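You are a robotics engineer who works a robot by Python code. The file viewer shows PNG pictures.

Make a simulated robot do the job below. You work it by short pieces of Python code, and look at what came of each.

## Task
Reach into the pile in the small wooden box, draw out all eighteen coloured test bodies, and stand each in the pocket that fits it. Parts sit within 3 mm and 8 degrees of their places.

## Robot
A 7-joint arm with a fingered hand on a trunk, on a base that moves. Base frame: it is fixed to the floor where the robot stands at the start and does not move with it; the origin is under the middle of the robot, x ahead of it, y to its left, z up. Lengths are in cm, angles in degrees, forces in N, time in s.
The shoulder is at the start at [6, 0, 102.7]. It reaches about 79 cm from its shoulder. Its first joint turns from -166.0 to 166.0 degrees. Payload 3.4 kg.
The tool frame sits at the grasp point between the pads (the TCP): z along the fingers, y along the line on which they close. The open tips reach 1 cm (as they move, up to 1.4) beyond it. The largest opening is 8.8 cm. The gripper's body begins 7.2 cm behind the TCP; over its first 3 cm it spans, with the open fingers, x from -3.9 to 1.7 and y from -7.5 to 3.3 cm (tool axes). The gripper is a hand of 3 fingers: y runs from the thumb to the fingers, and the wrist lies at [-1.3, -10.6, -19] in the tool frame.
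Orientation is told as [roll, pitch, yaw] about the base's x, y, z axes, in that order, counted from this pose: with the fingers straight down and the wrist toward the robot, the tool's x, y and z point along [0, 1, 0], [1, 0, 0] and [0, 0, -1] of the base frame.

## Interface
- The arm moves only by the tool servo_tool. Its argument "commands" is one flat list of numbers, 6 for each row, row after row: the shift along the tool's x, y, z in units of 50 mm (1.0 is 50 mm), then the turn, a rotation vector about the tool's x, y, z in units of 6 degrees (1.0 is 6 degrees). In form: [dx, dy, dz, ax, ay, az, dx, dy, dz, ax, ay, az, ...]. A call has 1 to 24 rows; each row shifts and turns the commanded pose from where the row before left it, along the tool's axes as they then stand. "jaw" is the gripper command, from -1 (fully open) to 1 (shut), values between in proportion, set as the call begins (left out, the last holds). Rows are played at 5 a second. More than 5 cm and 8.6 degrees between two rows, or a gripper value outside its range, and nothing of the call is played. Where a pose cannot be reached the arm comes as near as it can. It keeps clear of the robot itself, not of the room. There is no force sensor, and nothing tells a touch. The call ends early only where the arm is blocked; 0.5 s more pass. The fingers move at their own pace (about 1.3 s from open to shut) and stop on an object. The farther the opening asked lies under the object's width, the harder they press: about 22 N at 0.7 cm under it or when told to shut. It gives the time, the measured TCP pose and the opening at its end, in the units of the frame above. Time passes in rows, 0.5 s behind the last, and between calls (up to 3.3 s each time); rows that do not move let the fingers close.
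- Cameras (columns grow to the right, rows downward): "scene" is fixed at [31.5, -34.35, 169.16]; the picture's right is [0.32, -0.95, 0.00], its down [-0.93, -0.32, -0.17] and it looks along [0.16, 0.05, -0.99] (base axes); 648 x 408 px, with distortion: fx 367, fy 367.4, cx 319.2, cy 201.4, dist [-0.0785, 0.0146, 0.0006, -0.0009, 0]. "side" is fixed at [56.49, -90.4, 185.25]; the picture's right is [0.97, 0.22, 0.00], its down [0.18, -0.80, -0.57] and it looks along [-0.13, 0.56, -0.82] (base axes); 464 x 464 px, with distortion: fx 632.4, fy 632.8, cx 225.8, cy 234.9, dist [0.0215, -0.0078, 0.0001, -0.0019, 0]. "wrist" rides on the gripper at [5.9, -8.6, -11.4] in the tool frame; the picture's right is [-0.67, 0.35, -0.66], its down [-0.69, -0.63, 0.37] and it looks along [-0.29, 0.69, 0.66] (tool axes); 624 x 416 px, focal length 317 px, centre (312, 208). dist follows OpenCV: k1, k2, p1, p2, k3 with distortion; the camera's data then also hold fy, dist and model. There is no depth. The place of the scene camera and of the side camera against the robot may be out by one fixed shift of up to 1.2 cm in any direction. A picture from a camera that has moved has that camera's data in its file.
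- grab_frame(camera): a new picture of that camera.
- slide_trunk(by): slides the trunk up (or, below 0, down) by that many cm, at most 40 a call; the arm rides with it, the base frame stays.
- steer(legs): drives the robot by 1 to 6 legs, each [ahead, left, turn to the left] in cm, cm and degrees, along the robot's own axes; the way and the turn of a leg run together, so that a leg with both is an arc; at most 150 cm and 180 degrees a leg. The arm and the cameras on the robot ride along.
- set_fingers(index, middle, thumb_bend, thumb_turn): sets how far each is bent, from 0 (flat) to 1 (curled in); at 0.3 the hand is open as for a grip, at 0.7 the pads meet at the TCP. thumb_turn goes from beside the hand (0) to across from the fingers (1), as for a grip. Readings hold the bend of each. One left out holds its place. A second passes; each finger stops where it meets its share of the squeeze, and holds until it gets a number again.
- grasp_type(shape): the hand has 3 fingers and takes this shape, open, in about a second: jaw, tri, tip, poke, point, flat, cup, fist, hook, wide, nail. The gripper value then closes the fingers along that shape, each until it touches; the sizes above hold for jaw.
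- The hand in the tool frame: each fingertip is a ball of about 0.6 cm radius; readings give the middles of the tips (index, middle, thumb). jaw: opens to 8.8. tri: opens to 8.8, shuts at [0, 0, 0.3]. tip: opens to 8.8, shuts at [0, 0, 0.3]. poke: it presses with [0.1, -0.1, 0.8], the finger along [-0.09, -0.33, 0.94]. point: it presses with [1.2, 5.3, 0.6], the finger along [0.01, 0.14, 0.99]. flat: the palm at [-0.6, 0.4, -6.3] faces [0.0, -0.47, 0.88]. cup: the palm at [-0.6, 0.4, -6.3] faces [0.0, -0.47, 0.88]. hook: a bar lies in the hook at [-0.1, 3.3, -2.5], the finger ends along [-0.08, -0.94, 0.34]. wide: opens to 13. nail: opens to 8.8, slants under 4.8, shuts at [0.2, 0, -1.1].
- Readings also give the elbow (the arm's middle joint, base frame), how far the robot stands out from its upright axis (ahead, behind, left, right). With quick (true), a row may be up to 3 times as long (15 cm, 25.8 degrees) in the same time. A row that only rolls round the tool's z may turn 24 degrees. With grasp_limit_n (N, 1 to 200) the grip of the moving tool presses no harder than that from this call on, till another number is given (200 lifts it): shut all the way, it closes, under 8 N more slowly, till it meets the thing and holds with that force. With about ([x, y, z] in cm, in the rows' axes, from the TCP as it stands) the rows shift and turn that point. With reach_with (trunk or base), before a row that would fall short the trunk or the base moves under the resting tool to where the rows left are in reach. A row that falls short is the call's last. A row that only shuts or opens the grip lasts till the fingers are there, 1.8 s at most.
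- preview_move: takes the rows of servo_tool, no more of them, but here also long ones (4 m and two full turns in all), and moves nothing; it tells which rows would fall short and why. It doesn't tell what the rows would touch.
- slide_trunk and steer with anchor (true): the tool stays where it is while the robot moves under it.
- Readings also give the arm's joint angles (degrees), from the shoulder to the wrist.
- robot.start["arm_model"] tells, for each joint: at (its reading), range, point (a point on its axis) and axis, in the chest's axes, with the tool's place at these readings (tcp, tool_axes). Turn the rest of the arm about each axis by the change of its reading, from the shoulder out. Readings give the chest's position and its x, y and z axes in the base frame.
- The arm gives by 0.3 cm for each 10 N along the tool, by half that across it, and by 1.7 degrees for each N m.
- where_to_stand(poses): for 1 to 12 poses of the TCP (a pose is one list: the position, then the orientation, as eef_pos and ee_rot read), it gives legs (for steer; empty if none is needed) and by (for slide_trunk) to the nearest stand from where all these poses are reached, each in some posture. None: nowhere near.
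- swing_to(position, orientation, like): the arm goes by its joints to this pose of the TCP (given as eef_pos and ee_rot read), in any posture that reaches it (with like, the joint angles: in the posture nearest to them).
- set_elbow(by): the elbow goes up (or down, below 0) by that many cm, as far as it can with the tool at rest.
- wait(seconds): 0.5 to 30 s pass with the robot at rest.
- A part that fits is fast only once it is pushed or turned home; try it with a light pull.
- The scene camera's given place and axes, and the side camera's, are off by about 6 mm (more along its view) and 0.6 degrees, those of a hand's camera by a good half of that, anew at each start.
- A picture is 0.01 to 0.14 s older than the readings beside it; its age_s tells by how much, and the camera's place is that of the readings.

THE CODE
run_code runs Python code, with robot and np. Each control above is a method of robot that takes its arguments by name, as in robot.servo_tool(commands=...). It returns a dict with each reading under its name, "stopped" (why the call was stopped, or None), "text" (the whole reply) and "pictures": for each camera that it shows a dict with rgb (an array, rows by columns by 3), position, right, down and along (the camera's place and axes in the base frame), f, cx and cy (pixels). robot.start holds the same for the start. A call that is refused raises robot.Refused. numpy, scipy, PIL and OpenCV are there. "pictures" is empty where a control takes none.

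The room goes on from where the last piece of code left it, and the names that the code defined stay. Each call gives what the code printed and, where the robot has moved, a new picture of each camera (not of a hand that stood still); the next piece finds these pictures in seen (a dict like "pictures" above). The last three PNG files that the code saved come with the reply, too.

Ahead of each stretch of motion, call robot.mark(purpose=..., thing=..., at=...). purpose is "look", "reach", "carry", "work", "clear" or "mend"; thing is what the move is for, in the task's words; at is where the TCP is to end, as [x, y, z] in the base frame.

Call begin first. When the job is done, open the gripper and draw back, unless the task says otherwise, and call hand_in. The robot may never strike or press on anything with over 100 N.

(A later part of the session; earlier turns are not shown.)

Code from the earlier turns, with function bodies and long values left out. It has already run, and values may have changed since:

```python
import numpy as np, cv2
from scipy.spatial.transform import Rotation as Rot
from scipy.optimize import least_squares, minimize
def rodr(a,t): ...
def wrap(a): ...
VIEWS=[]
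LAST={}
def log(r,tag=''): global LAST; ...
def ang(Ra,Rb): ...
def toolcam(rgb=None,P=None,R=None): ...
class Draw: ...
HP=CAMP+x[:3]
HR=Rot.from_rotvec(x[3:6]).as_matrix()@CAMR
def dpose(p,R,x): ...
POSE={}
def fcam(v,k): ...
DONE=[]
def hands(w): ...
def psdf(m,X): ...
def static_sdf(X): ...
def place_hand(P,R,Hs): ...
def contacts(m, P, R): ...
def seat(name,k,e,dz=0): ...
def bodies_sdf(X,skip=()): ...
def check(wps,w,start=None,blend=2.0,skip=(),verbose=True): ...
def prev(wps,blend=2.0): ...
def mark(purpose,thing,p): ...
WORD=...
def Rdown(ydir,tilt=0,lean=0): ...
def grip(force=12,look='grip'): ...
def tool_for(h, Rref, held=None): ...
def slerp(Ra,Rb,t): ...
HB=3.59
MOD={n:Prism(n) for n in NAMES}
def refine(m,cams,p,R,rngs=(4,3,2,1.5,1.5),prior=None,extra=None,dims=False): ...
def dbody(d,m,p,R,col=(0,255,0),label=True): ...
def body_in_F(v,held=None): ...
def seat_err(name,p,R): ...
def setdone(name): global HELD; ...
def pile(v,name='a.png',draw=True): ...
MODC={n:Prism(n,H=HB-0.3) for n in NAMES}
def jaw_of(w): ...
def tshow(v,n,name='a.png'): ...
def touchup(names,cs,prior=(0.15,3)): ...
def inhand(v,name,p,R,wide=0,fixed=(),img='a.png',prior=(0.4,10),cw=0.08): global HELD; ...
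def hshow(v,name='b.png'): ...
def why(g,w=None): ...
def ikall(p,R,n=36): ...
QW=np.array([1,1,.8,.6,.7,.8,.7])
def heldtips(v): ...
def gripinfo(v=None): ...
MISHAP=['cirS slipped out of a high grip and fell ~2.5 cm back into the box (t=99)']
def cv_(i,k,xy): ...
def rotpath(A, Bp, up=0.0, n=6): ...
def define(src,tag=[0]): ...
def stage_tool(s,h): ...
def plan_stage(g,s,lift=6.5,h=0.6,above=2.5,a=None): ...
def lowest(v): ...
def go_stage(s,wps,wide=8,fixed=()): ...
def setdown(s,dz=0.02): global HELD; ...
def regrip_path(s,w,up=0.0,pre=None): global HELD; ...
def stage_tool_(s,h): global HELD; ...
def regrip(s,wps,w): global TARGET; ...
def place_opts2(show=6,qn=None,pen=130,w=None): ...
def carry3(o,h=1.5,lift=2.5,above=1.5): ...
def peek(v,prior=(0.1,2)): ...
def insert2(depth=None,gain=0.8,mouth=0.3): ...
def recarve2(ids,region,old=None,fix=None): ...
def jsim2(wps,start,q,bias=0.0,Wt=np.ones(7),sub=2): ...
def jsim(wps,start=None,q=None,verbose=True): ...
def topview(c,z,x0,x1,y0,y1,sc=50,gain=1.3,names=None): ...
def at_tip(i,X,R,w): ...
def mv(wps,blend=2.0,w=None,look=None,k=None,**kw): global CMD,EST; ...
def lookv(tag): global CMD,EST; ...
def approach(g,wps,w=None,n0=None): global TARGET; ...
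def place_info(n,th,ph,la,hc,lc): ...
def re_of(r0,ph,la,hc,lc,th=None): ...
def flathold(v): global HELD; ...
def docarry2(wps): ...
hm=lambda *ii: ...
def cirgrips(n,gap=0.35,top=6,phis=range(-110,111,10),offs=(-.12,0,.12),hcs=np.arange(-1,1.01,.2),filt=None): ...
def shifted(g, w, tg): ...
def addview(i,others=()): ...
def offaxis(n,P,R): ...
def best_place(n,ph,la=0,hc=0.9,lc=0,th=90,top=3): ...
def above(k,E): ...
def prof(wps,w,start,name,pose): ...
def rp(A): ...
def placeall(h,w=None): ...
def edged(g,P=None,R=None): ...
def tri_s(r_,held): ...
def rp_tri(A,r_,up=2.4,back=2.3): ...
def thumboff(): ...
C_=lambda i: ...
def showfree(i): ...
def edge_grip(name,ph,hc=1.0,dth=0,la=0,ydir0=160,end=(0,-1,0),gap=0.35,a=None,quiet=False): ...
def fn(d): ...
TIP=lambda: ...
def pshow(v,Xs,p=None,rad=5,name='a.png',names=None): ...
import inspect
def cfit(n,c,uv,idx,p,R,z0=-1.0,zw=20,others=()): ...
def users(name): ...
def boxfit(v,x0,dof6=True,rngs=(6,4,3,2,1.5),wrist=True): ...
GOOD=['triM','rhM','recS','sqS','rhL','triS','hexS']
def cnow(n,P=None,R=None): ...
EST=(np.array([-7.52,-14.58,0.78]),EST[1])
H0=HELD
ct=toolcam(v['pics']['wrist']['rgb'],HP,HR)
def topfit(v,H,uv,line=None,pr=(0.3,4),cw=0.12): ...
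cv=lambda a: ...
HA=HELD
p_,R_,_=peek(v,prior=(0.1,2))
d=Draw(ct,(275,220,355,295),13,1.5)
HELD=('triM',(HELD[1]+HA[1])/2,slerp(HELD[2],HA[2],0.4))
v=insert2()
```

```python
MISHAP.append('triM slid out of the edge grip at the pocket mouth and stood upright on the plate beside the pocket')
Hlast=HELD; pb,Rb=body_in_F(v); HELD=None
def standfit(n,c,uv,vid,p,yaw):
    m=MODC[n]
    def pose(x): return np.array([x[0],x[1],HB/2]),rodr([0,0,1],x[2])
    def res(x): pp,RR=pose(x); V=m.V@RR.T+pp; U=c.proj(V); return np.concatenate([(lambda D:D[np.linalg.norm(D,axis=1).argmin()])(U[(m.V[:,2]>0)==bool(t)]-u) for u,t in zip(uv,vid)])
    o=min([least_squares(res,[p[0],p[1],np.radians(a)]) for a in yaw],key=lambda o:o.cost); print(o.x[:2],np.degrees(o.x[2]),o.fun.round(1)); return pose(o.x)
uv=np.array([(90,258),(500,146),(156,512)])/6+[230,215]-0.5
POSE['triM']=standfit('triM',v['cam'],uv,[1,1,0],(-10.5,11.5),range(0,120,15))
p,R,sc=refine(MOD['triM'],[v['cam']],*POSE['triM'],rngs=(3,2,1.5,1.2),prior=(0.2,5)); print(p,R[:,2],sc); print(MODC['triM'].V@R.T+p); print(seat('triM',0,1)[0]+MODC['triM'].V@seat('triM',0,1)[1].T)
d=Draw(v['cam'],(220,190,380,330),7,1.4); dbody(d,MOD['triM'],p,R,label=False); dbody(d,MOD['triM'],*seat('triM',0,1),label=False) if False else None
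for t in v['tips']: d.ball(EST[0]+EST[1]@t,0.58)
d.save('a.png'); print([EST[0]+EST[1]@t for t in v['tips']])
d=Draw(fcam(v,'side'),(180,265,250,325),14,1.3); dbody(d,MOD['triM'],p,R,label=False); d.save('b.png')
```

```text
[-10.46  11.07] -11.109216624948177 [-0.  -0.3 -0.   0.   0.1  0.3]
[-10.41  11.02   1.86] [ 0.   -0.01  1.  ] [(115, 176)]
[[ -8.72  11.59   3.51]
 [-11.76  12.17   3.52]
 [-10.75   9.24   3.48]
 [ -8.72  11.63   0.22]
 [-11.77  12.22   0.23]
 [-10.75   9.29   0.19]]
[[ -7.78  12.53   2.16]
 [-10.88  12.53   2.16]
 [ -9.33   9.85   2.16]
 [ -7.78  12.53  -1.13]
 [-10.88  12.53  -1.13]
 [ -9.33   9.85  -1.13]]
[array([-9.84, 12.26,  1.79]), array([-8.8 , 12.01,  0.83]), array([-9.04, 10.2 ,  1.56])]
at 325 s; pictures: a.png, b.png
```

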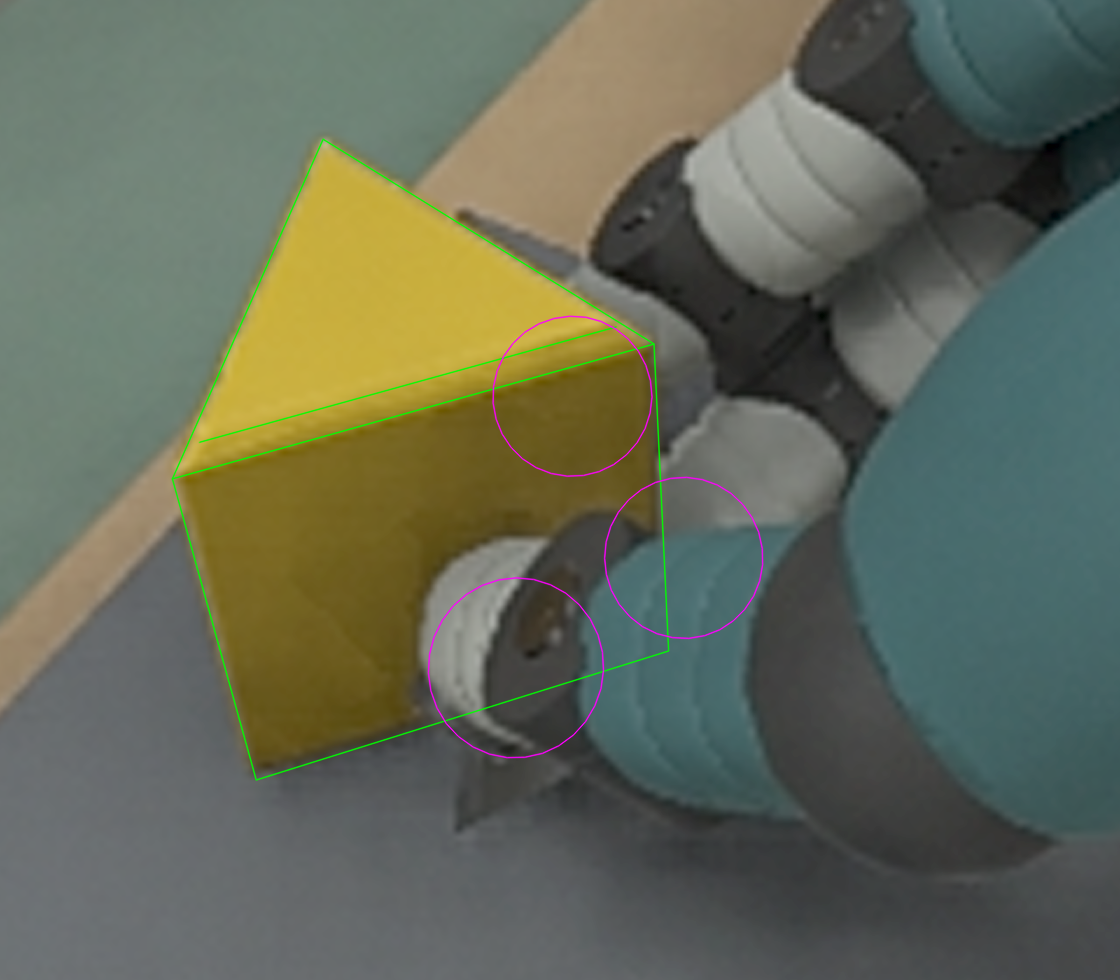

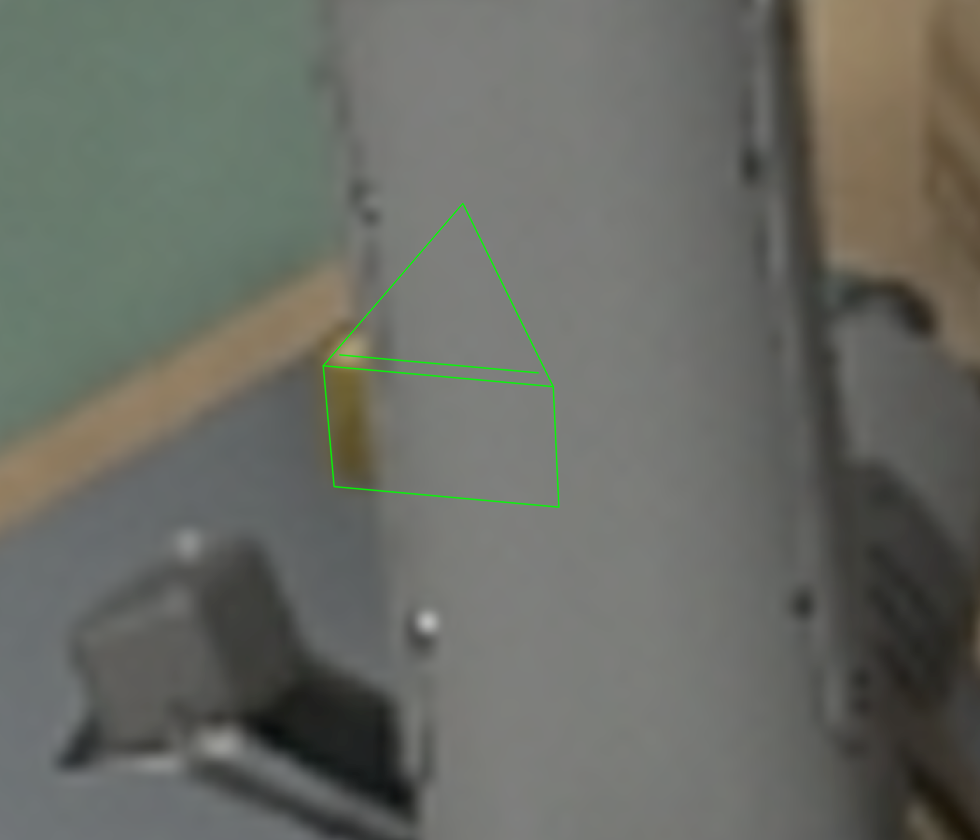

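```python
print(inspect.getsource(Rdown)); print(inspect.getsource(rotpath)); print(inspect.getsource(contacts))
pT,RT_=POSE['triM']; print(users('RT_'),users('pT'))
def nest(n,yd0,tilt=0,lean=0,z=2.6,w=3.7):
    m=MODC[n]; p,Rb=POSE[n]; N=m.N[:3]@Rb.T; a=np.degrees(np.arctan2(-N[:,1],-N[:,0])); yd=a[np.abs(wrap(a-yd0)).argmin()]
    y=np.array([np.cos(np.radians(yd)),np.sin(np.radians(yd)),0]); zz=np.array([0,0,-1.]); R=np.c_[np.cross(y,zz),y,zz]@Rot.from_euler('yx',[tilt,lean],degrees=True).as_matrix()
    P=np.r_[p[:2],z]-R@np.array([-0.2,0,0.29]); Pb,w_,an,C,yy=contacts(m,((P-p)@Rb)[None],(Rb.T@R)[None]); P=Pb[0]@Rb.T+p
    return dict(name=n,P=P,R=R,w=w_[0],an=an[0],C=C[0],T=Rb,gap=(w-w_[0])/2,a=np.array([0,0,1.]),yd=yd)
q=np.array(LAST['joint angles'])
for yd0 in (139,19):
    for tilt in (0,10,-10):
        h=nest('triM',yd0,tilt); qs,cq=ikall(h['P'],h['R'],72); j=np.argsort(np.linalg.norm((qs-q)*QW,axis=1)+cq)[:2]; print(yd0,tilt,h['P'],'w%.2f'%h['w'],h['an'].round(),h['R'][2],ang(h['R'],EST[1]),[(qs[k].round().astype(int).tolist(),round(cq[k])) for k in j]); why(h)
```

```text
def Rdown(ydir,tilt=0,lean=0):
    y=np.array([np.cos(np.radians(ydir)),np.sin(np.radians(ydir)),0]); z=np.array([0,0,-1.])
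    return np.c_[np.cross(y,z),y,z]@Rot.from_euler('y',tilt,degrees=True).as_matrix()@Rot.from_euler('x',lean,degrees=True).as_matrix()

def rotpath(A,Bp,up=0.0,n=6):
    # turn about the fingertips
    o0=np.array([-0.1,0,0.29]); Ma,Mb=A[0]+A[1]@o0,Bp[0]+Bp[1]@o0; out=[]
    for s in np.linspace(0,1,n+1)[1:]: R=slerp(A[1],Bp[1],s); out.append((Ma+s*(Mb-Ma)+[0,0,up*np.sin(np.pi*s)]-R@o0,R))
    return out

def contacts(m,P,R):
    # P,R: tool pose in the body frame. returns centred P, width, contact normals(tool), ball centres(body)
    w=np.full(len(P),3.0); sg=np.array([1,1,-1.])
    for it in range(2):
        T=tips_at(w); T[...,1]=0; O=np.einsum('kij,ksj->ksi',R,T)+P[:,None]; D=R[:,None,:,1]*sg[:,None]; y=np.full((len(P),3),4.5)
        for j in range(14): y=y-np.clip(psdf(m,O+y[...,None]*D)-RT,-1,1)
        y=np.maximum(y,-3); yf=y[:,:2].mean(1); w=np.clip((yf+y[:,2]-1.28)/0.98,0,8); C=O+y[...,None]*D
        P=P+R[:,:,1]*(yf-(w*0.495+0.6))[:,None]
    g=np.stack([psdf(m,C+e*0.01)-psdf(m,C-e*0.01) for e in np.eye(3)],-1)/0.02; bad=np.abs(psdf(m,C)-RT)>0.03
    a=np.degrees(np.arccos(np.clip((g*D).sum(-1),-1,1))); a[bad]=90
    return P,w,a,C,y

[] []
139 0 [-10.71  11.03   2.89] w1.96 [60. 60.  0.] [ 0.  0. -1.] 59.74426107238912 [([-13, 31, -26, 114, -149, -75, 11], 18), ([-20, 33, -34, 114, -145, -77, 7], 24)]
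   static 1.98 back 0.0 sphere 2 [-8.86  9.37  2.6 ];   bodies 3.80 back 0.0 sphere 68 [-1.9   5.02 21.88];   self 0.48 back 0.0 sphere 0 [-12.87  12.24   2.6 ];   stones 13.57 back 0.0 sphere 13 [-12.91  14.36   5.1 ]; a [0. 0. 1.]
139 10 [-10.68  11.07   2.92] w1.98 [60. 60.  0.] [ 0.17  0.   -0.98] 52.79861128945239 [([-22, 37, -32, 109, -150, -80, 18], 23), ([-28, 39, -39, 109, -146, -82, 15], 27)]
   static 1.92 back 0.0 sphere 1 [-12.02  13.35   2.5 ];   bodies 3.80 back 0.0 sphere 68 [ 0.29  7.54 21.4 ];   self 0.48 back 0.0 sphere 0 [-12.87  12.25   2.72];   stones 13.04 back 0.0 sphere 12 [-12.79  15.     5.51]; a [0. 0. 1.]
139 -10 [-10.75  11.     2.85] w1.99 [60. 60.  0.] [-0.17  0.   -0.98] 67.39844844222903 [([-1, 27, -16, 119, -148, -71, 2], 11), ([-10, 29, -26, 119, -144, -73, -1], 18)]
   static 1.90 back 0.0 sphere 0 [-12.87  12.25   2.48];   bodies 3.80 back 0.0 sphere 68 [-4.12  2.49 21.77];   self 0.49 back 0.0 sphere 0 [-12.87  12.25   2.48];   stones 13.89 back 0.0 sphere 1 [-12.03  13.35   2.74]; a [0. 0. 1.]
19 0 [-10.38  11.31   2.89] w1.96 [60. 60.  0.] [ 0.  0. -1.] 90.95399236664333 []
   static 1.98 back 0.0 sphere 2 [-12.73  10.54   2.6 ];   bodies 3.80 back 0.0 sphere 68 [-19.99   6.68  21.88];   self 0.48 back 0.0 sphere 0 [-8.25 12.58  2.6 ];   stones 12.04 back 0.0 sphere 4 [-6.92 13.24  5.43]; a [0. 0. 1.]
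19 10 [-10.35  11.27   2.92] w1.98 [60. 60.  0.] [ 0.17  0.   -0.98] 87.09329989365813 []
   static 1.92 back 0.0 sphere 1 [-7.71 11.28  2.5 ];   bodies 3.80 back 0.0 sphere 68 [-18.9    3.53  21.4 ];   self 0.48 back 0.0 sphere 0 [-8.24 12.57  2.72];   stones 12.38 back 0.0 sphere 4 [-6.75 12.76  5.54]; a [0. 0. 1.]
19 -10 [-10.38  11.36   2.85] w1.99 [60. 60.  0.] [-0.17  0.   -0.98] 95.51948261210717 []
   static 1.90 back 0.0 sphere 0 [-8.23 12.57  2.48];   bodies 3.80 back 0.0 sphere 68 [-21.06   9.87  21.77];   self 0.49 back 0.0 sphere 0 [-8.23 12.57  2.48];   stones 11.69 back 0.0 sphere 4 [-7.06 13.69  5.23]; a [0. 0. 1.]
at 325 s; pictures: none, as the robot has not moved
```

```python
h=nest('triM',139,8); W=4.6
wps=[(P_,R_,1.2) for P_,R_ in rotpath(EST,(h['P'],h['R']),0.5)]
check(wps,W,blend=0.5); jsim(wps); prev(wps,0.5)
for w_ in (0.4,1,2,3,4.6):
    Hs=hands([w_]); X=place_hand(EST[0][None],EST[1][None],Hs)[0]; print(w_,(static_sdf(X)-Hs[0,:,3]).min().round(2),(bodies_sdf(X[None],())[0]-Hs[0,:,3]).min().round(2))
Rp=rodr([0,0,1],np.radians(11.1))@h['R']; qs,cq=ikall(np.array([-9.5,11.6,1.7]),Rp,72); j=np.argsort(np.linalg.norm((qs-q)*QW,axis=1)+cq)[:3]; print(qs[j].round())
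```

```text
{'static': '0.45@0/40 s1', 'bodies': '0.43@26/40 s0', 'stones': '8.46@0/40 s15'}
jsim step 6 travel [4, 25, 7, 26, 14, 23, 44] end [-6, 32, -14, 110, -158, -76, 24] margin 6 |q6|min 76 arm clr 2.0 elbow [-22.  12.  44.]
every row is in reach
0.4 0.35 -0.4
1 0.35 -0.12
2 0.36 0.35
3 0.36 0.82
4.6 0.37 1.49
[[ -29.   43.  -38.  106. -148.  -82.    8.]
 [ -34.   45.  -44.  106. -145.  -84.    5.]
 [ -38.   48.  -49.  106. -141.  -86.    2.]]
at 325 s; pictures: scene, wrist, side
```

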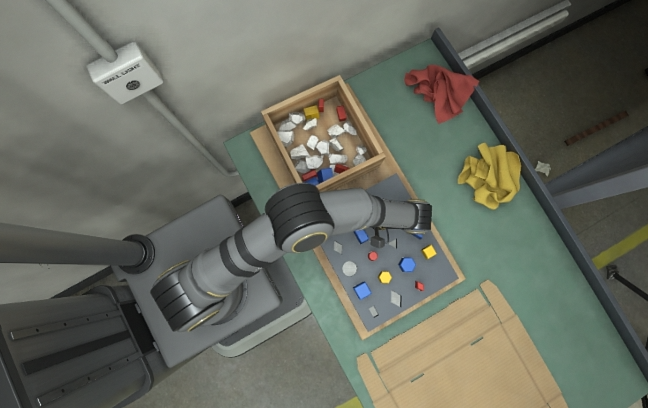

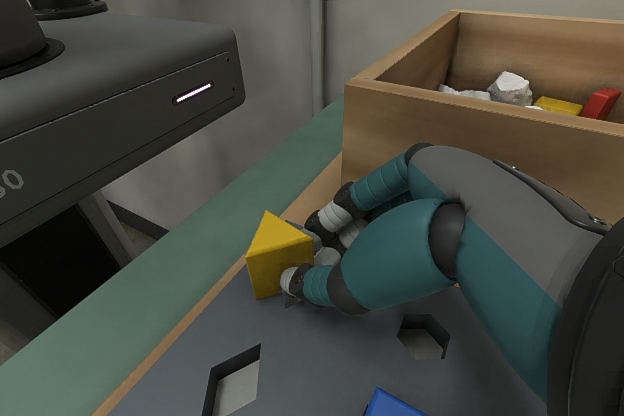

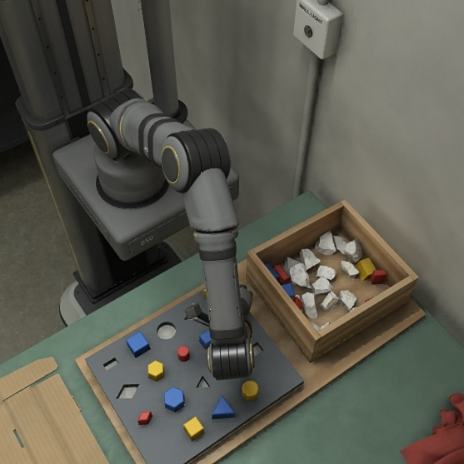

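```python
h=nest('triM',139,-3); wps=[(P_,R_,1.2) for P_,R_ in rotpath(EST,(h['P'],h['R']),0.5)]
check(wps,W,blend=0.5); jsim(wps+[(h['P']+[1.15,0.55,0],rodr([0,0,1],np.radians(11.1))@h['R'])])
TARGET='triM'; mark('mend',WORD['triM'],h['P']); log(robot.servo_tool(commands=[0.]*6,jaw=jaw_of(W)))
v=mv(wps,blend=0.5,look='regrip triM')
p,R,sc=refine(MOD['triM'],[v['cam'],fcam(v,'side'),fcam(v,'scene')],*POSE['triM'],rngs=(4,3,2,1.5),prior=(0.3,5),extra=lambda p,R:np.r_[(p[2]-HB/2)*60,R[:2,2]*150]); print(p,p-POSE['triM'][0],ang(R,POSE['triM'][1]),sc); POSE['triM']=(p,R)
h=nest('triM',139,-3); print('off plan',h['R'].T@(EST[0]-h['P']),ang(EST[1],h['R'])); tshow(v,'triM')
```

```text
{'static': '0.45@0/45 s1', 'bodies': '0.43@29/45 s0', 'stones': '8.48@0/45 s15'}
jsim step 7 travel [10, 31, 10, 35, 14, 29, 59] end [-3, 31, -11, 110, -158, -75, 9] margin 6 |q6|min 72 arm clr 2.0 elbow [-22.  11.  44.]
rows 9 t 328.7 at [-10.78  11.01   2.93] err [-0.06 -0.01  0.05] deg 0.09 w 4.49 q [-2, 28, -14, 116, -152, -72, 11]
loc n=51/61 F [-10.78  10.91   2.91] vs reading [ 0.14 -0.08 -0.01] sd [0.01 0.01 0.03]
view 136 true-est [-0.06 -0.1   0.03] true-CMD [-0.04 -0.06 -0.03]
[-10.72  10.88   1.8 ] [-0.26 -0.19  0.  ] 3.496935191067288 [(77, 247), (0, 176), (0, 176)]
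off plan [-0.2  -0.09 -0.02] 3.759514489204488
tips [[0.47, 2.83, 0.44], [-0.87, 2.97, 0.31], [0.0, -2.85, 0.19]]
at 329 s; pictures: scene, wrist, side, a.png
```

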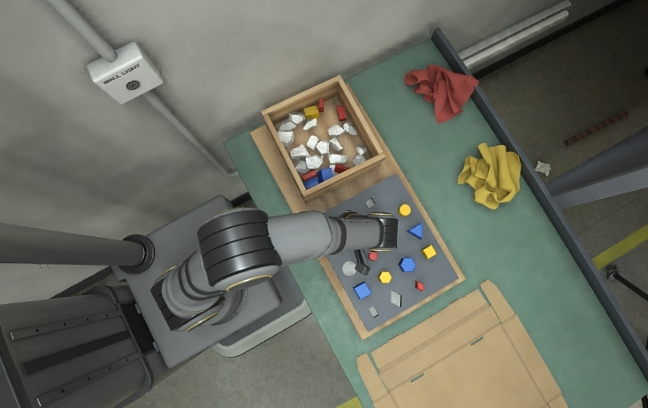

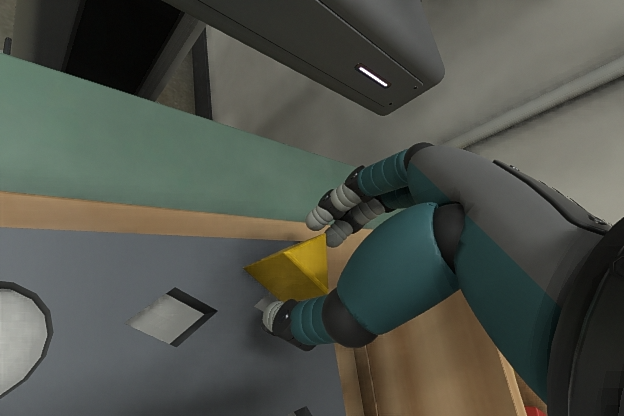

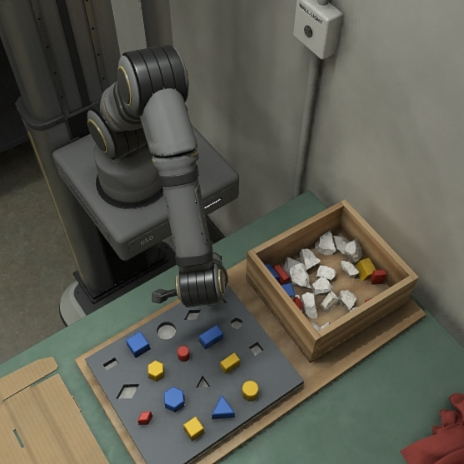

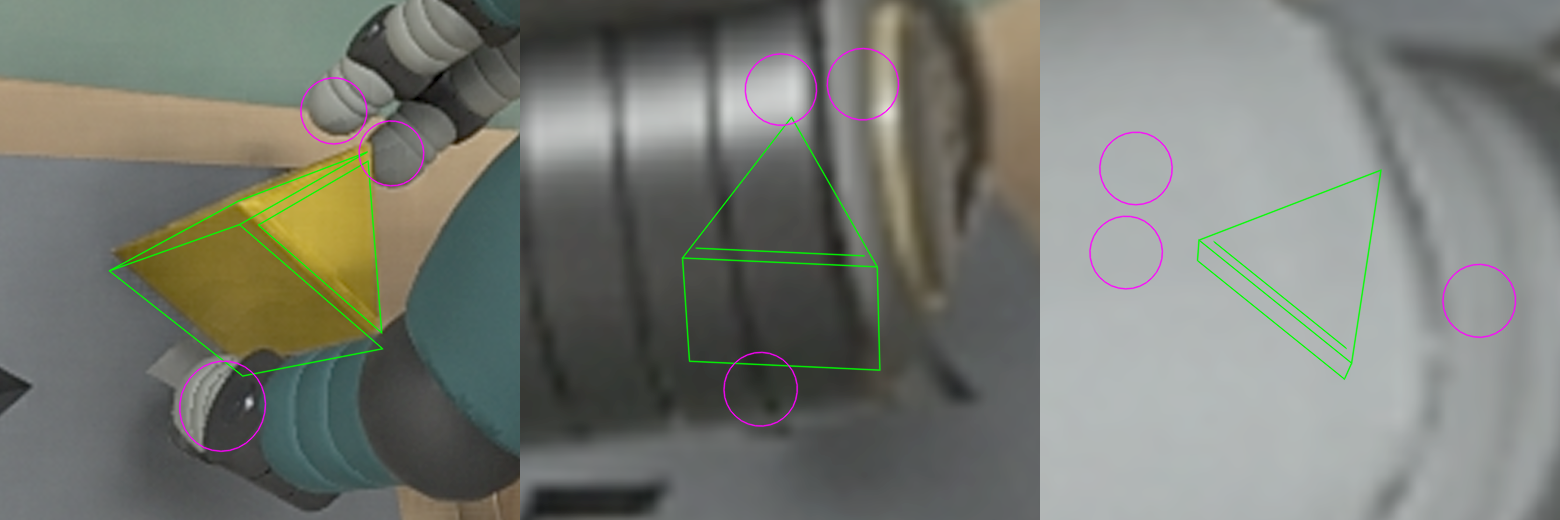

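```python
d=Draw(v['cam'],(230,200,360,330),8,1.4); d.save('b.png')
uv=np.array([(244.3,267.7),(284.5,251),(326.3,232.7),(329.3,293)])-0.5
POSE['triM']=standfit('triM',v['cam'],uv,[0,1,1,1],(-11,11.2),range(0,120,15))
p,R,sc=refine(MOD['triM'],[v['cam']],*POSE['triM'],rngs=(2,1.5,1.2),prior=(0.3,5),extra=lambda p,R:np.r_[(p[2]-HB/2)*60,R[:2,2]*150]); print(p,p-POSE['triM'][0],ang(R,POSE['triM'][1]),sc); POSE['triM']=(p,R); print(MODC['triM'].V@R.T+p)
h=nest('triM',139,-3); print(h['yd'],'off plan',h['R'].T@(EST[0]-h['P']),ang(EST[1],h['R']))
d=Draw(v['cam'],(230,200,360,330),8,1.4); dbody(d,MOD['triM'],p,R,label=False); d.save('a.png')
```

```text
[-11.    11.01] -10.106210426737348 [ 0.1 -0.7  0.4  0.5 -0.3 -0.5 -0.2  0.5]
[-10.94  10.92   1.8 ] [ 0.06 -0.1   0.  ] 0.7551852352459859 [(146, 247)]
[[ -9.26  11.55   3.44]
 [-12.32  12.05   3.44]
 [-11.23   9.15   3.44]
 [ -9.27  11.55   0.15]
 [-12.32  12.05   0.15]
 [-11.23   9.15   0.15]]
140.64430408003207 off plan [-0.31 -0.28 -0.01] 2.0169646516161905
at 329 s; pictures: b.png, a.png
```

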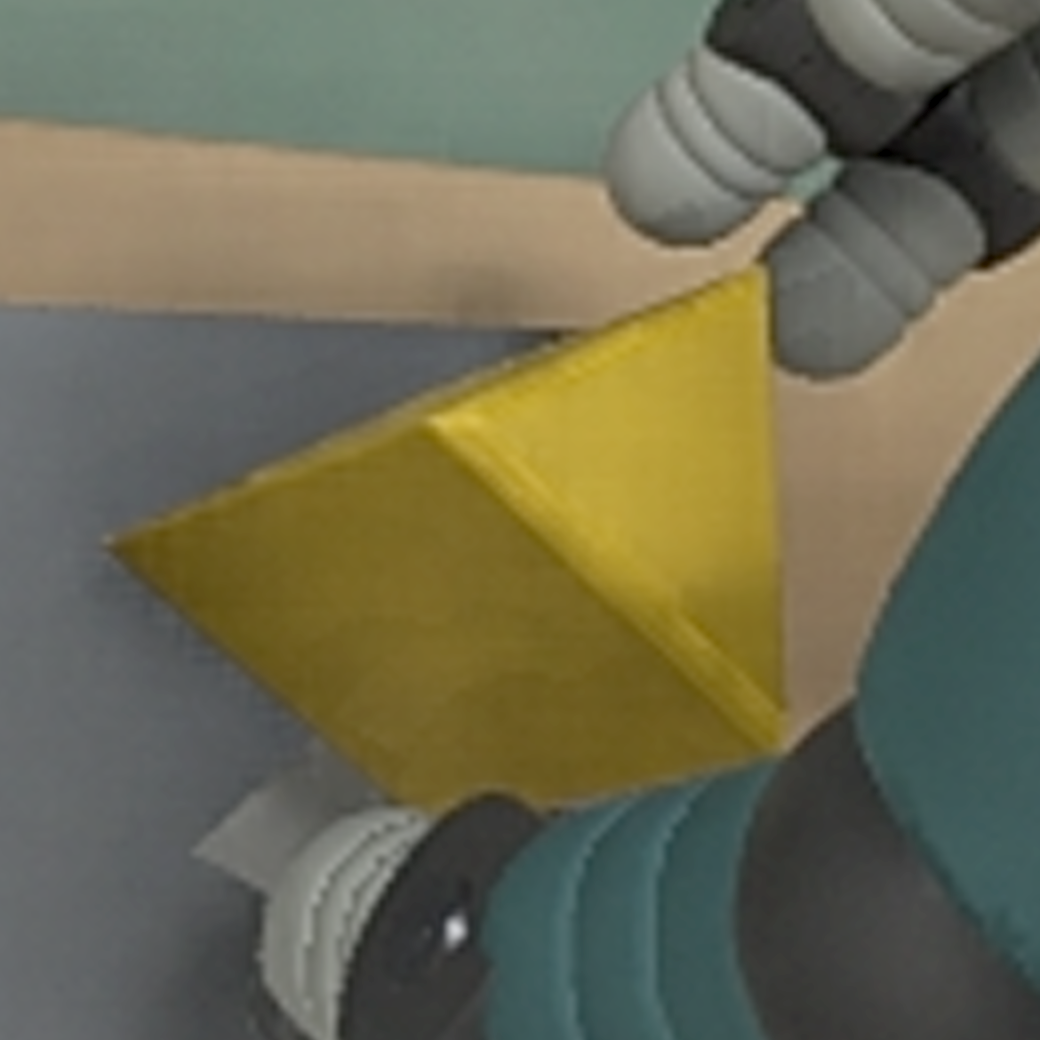

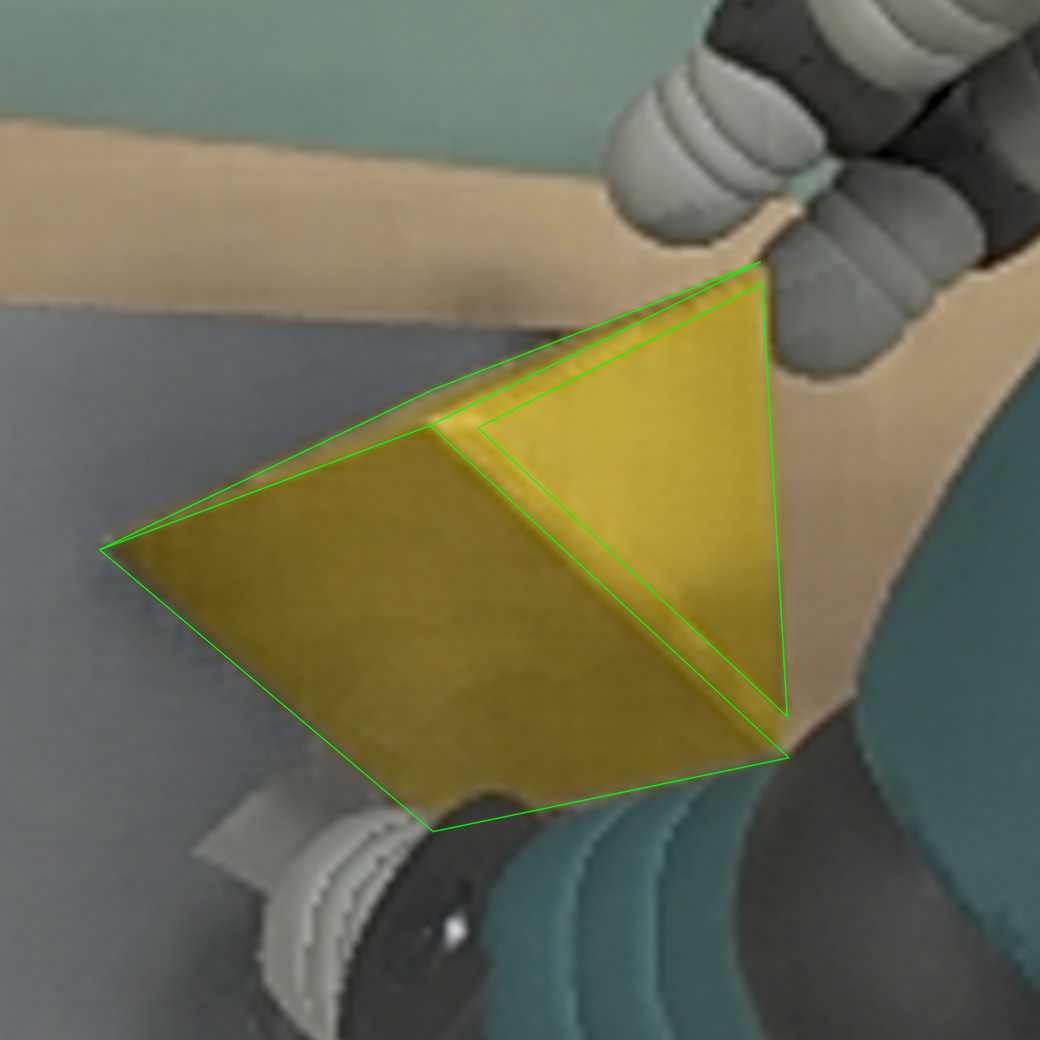

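```python
POSE['triM']=((p+[-11.0,11.01,HB/2])/2,R); h=nest('triM',139,-3)
v=mv([(h['P'],h['R'],0.5)],blend=0.1,w=3.2,look='at triM')
p,R,sc=refine(MOD['triM'],[v['cam']],*POSE['triM'],rngs=(3,2,1.5,1.2),prior=(0.3,5),extra=lambda p,R:np.r_[(p[2]-HB/2)*60,R[:2,2]*150]); print(p,p-POSE['triM'][0],ang(R,POSE['triM'][1]),sc); POSE['triM']=(p,R)
h=nest('triM',139,-3); print(h['yd'],'off plan',h['R'].T@(EST[0]-h['P']),ang(EST[1],h['R'])); tshow(v,'triM')
```

```text
rows 1 t 329.6 at [-11.18  11.05   2.83] err [ 0.04  0.15 -0.05] deg 0.30 w 3.45 q [-2, 28, -14, 116, -154, -72, 10]
loc n=56/63 F [-11.22  10.93   2.84] vs reading [ 0.08 -0.11 -0.03] sd [0.01 0.01 0.03]
view 137 true-est [ 0.01  0.04 -0.04] true-CMD [-0.02 -0.01 -0.06]
[-10.93  10.93   1.8 ] [ 0.04 -0.03  0.  ] 0.28218293373539755 [(117, 247)]
140.36448987857898 off plan [-0.03  0.07  0.04] 0.45290658954683605
tips [[0.49, 2.18, 0.38], [-0.89, 2.26, 0.3], [0.03, -2.16, 0.2]]
at 330 s; pictures: scene, wrist, side, a.png
```

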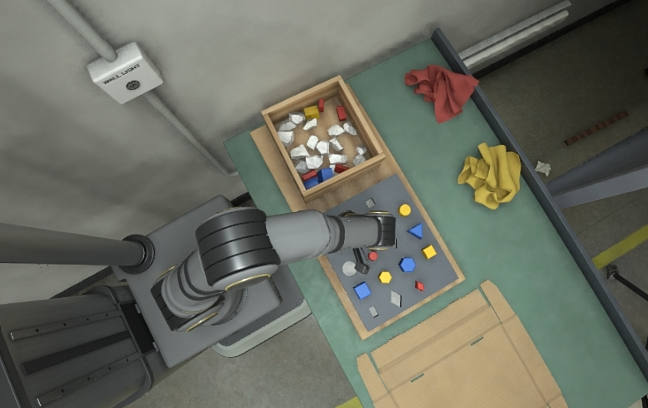

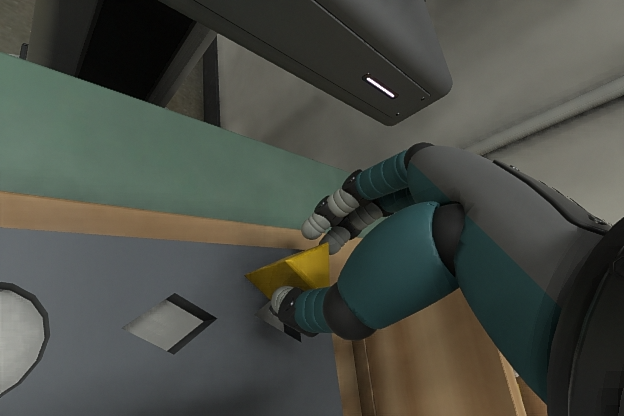

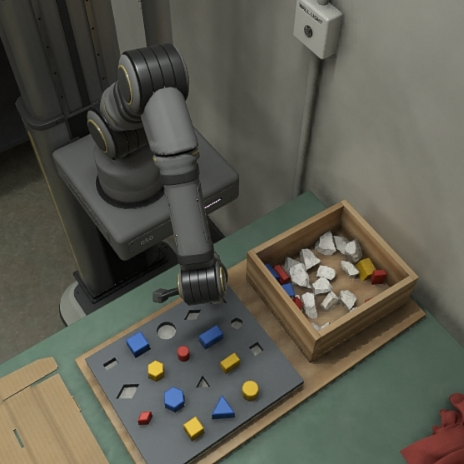

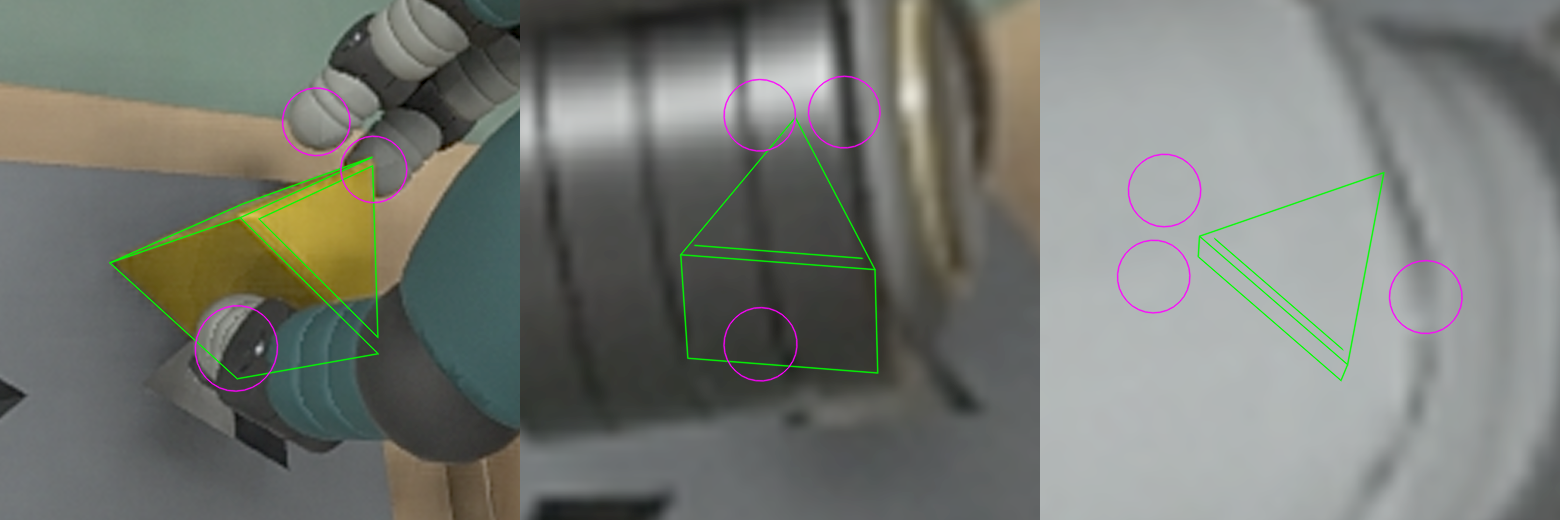

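```python
v=grip(5)
def standref(v,n,cs=None,z=HB/2):
    p,R,sc=refine(MOD[n],cs or [v['cam']],*POSE[n],rngs=(3,2,1.5,1.2),prior=(0.3,5),extra=lambda p,R:np.r_[(p[2]-z)*60,R[:2,2]*150]); print(p,p-POSE[n][0],'%.1f'%ang(R,POSE[n][1]),sc); POSE[n]=(p,R); return p,R
p,R=standref(v,'triM'); HELD=('triM',EST[1].T@(p-EST[0]),EST[1].T@R); peek(v); gripinfo(); hshow(v)
```

```text
grip t 331.1 w 1.22 [[0.55, 1.16, 0.39], [-0.99, 0.76, 0.48], [-0.01, -1.97, 0.27]] [0.65, 0.67, 0.59, 1.0]
loc n=65/68 F [-11.22  10.93   2.85] vs reading [ 0.07 -0.11 -0.02] sd [0.01 0.01 0.03]
view 138 true-est [-0.   -0.01  0.01] true-CMD [-0.03 -0.01 -0.05]
[-10.78  10.84   1.79] [ 0.15 -0.09 -0.  ] 1.2 [(69, 247)]
peek shift [ 0.   -0.02 -0.04] rot [-0.2   0.01 -0.13] [(115, 247)] median px 0.18
tips in body [[-1.93, 0.25, 0.73], [-1.0, 1.34, 0.82], [1.25, -0.9, 0.83]] axis in tool [-0.05 -0.   -1.  ] tips [[0.55, 1.16, 0.39], [-0.99, 0.76, 0.48], [-0.01, -1.97, 0.27]]
at 331 s; pictures: scene, wrist, side, b.png
```

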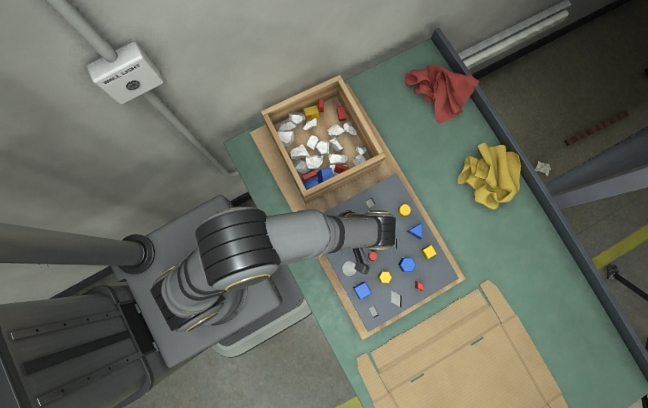

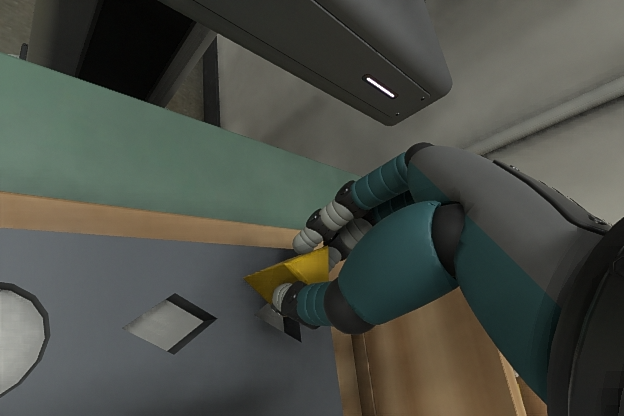

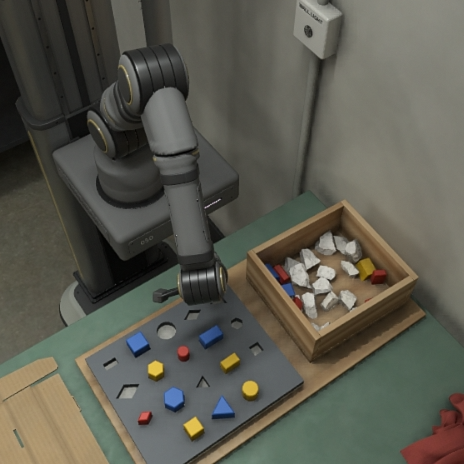

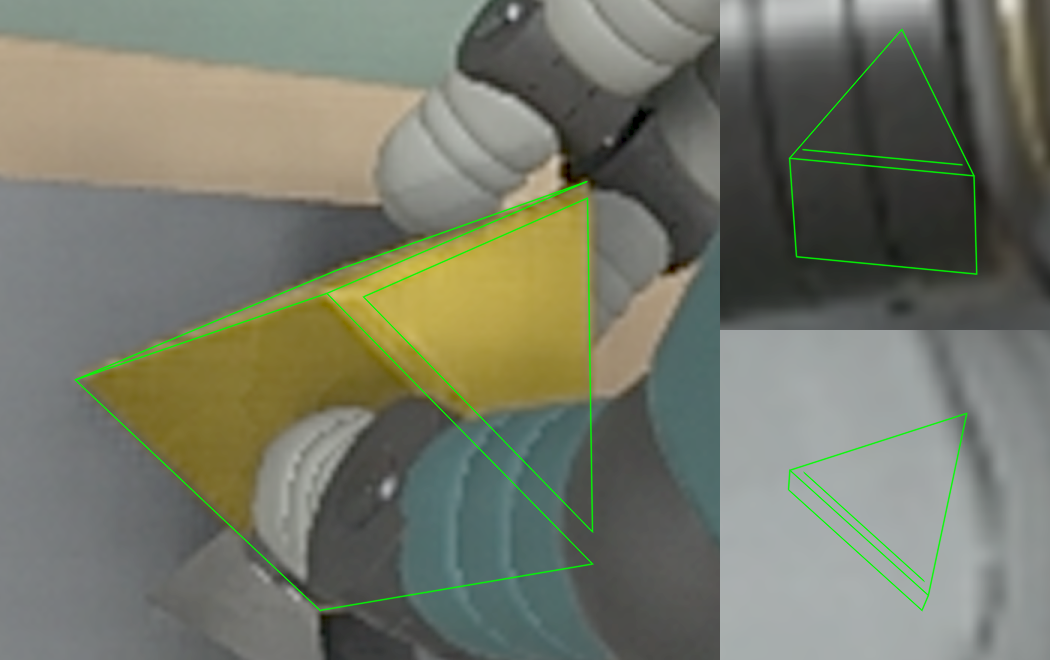

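```python
P1,R1=tool_for(0.4,EST[1]); wps=[(EST[0]+[0,0,0.45],EST[1],0.5),(P1,R1,1.0)]; check(wps,1.9,blend=0.3); jsim(wps)
mark('carry',WORD['triM'],tool_for(-1.22,EST[1])[0]); v=mv(wps,blend=0.3,look='mouth triM'); p_,R_,md=peek(v); seat_err('triM',*body_in_F(v)); print(LAST['fingertips']); hshow(v)
```

```text
{'static': '2.00@0/15 s2', 'bodies': '3.80@0/15 s68', 'stones': '13.70@14/15 s13', 'held': [0.4, 0.4, 0.4]}
jsim step 3 travel [4, 3, 1, 6, 4, 4, 4] end [-6, 31, -15, 111, -157, -76, 7] margin 7 |q6|min 72 arm clr 2.0 elbow [-22.  12.  44.]
rows 3 t 332.4 at [-9.82 11.86  3.19] err [-0.04  0.22 -0.06] deg 0.16 w 1.09 q [-5, 31, -12, 110, -158, -76, 8]
loc n=78/90 F [-9.74 11.71  3.18] vs reading [ 0.11 -0.05 -0.04] sd [0.01 0.01 0.02]
view 139 true-est [ 0.05  0.07 -0.07] true-CMD [ 0.04  0.07 -0.09]
peek shift [-0.01  0.06  0.03] rot [-1.03 -1.09 -0.03] [(141, 250)] median px 0.29
triM foot off [0.05 0.07] foot z 0.33 tilt 0.1 yaw 0.1
[[0.55, 0.94, 0.35], [-0.87, 0.81, 0.39], [0.0, -1.75, 0.24]]
at 332 s; pictures: scene, wrist, side, b.png
```

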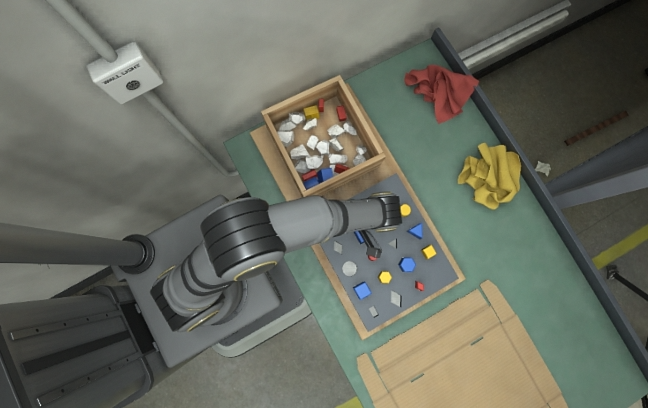

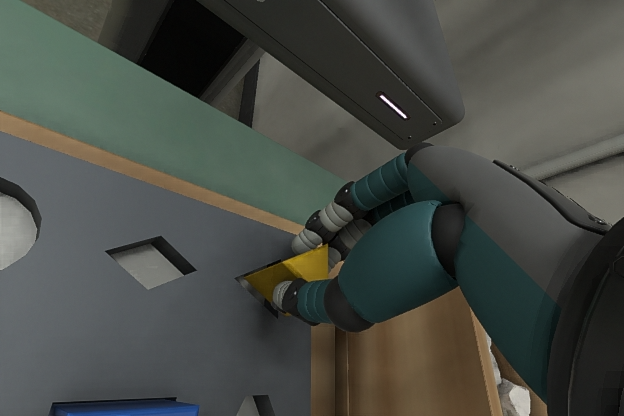

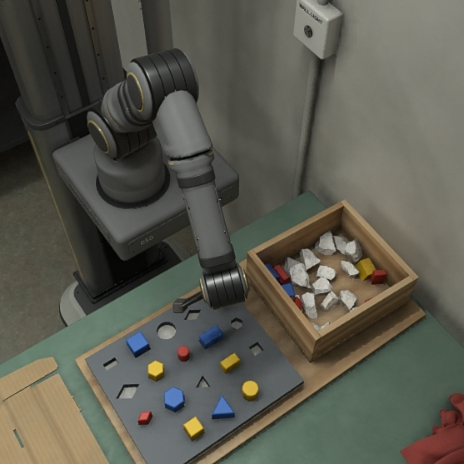

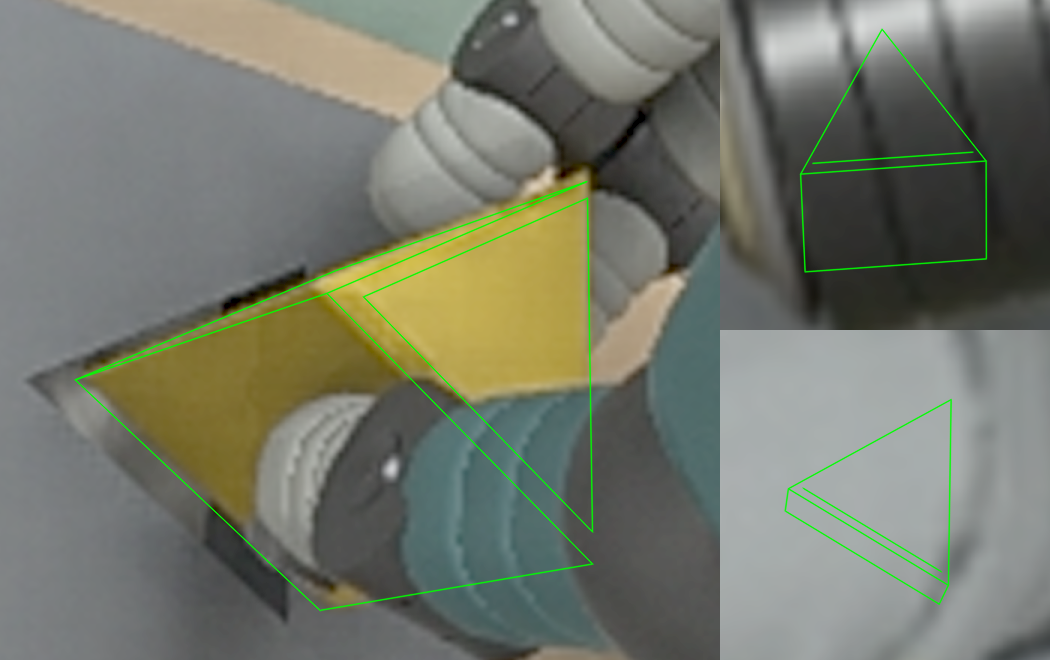

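```python
HELD=('triM',p_,R_); seat_err('triM',*body_in_F(v))
def goin(depth=-1.22,h=0.15):
    name=HELD[0]; P1,R1=tool_for(h,EST[1]); P2,_=tool_for(depth,EST[1]); print('corr',P1-EST[0],'%.1f'%ang(R1,EST[1])); wps=[(P1,R1,0.2),(P2,R1,0.5)]; check(wps,LAST['width'],blend=1)
    v=mv(wps,blend=1,look='in '+name); o=peek(v); seat_err(name,*body_in_F(v)); print(LAST['fingertips']); hshow(v); return v
v=goin()
```

```text
triM foot off [-0.01  0.16] foot z 0.31 tilt 1.5 yaw 0.1
corr [-0.01 -0.08 -0.16] 1.5
{'static': '0.74@24/25 s2', 'bodies': '3.80@0/25 s68', 'stones': '13.33@24/25 s12', 'held': [0.2, -0.1, -0.5, -0.9, -1.2]}
rows 5 t 333.9 at [-9.77 11.73  1.75] err [-0.03  0.1   0.1 ] deg 0.38 w 1.09 q [-5, 32, -12, 111, -158, -72, 8]
loc n=50/57 F [-9.77 11.64  1.73] vs reading [ 0.09 -0.08 -0.02] sd [0.01 0.01 0.02]
view 140 true-est [-0.02  0.01  0.08] true-CMD [0.01 0.06 0.01]
peek shift [ 0.01  0.   -0.03] rot [ 0.9   0.11 -0.13] [(97, 247)] median px 0.25
triM foot off [-0.02  0.01] foot z -1.14 tilt 0.2 yaw 0.1
[[0.55, 0.94, 0.35], [-1.01, 0.77, 0.39], [0.0, -1.75, 0.24]]
at 334 s; pictures: scene, wrist, side, b.png
```

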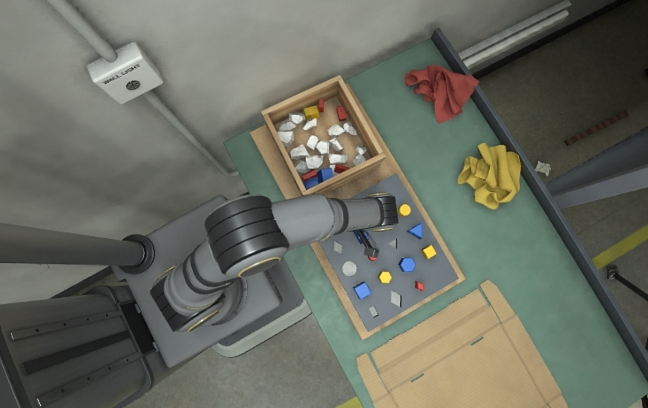

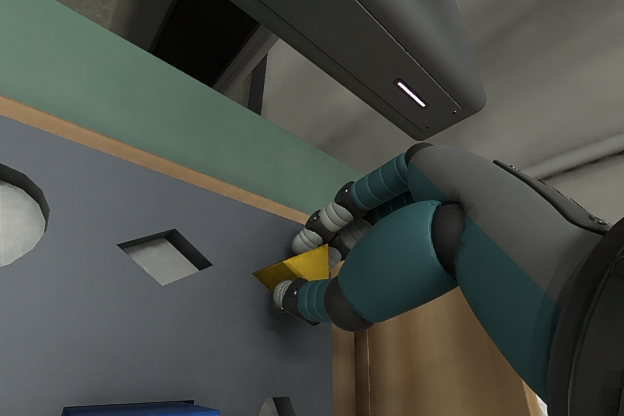

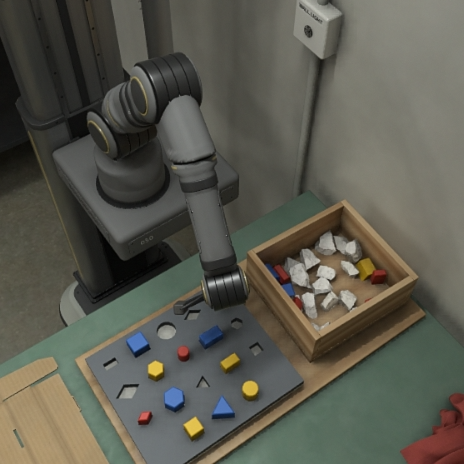

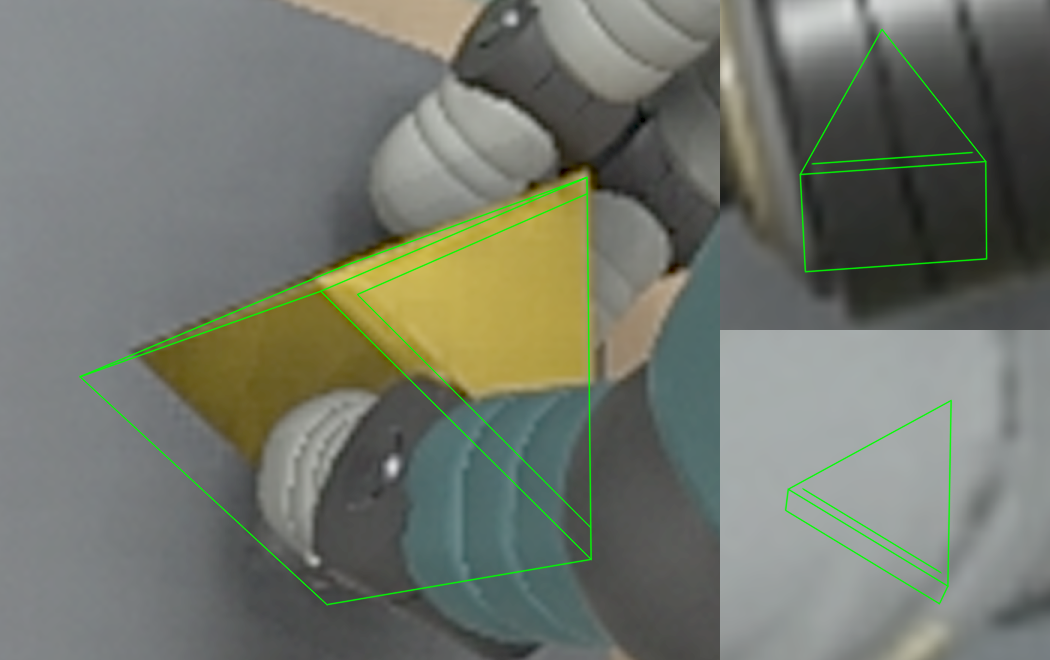

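```python
setdone('triM'); TARGET=None; GOOD=[n for n in GOOD if n!='triM']; LEFT=[n for n in POSE if n not in DONE]
u=VIEWS[129]; FIX=[fcam(u,'scene'),fcam(u,'side')]
touchup(['recS','sqS','rhM'],[C_(125),C_(127),C_(124)]+FIX,prior=(0.1,2))
pile(u,'c.png')
```

```text
recS [ 0.02 -0.   -0.02] 0.2 [(139, 193), (123, 191), (153, 193), (70, 193)] zmin -1.04
sqS [-0.06  0.03  0.08] 0.8 [(40, 189), (9, 189), (137, 189), (95, 193)] zmin -0.96
rhM [ 0.    0.05 -0.01] 1.5 [(148, 205), (145, 205), (152, 207), (103, 205)] zmin -1.07
at 334 s; pictures: c.png
```

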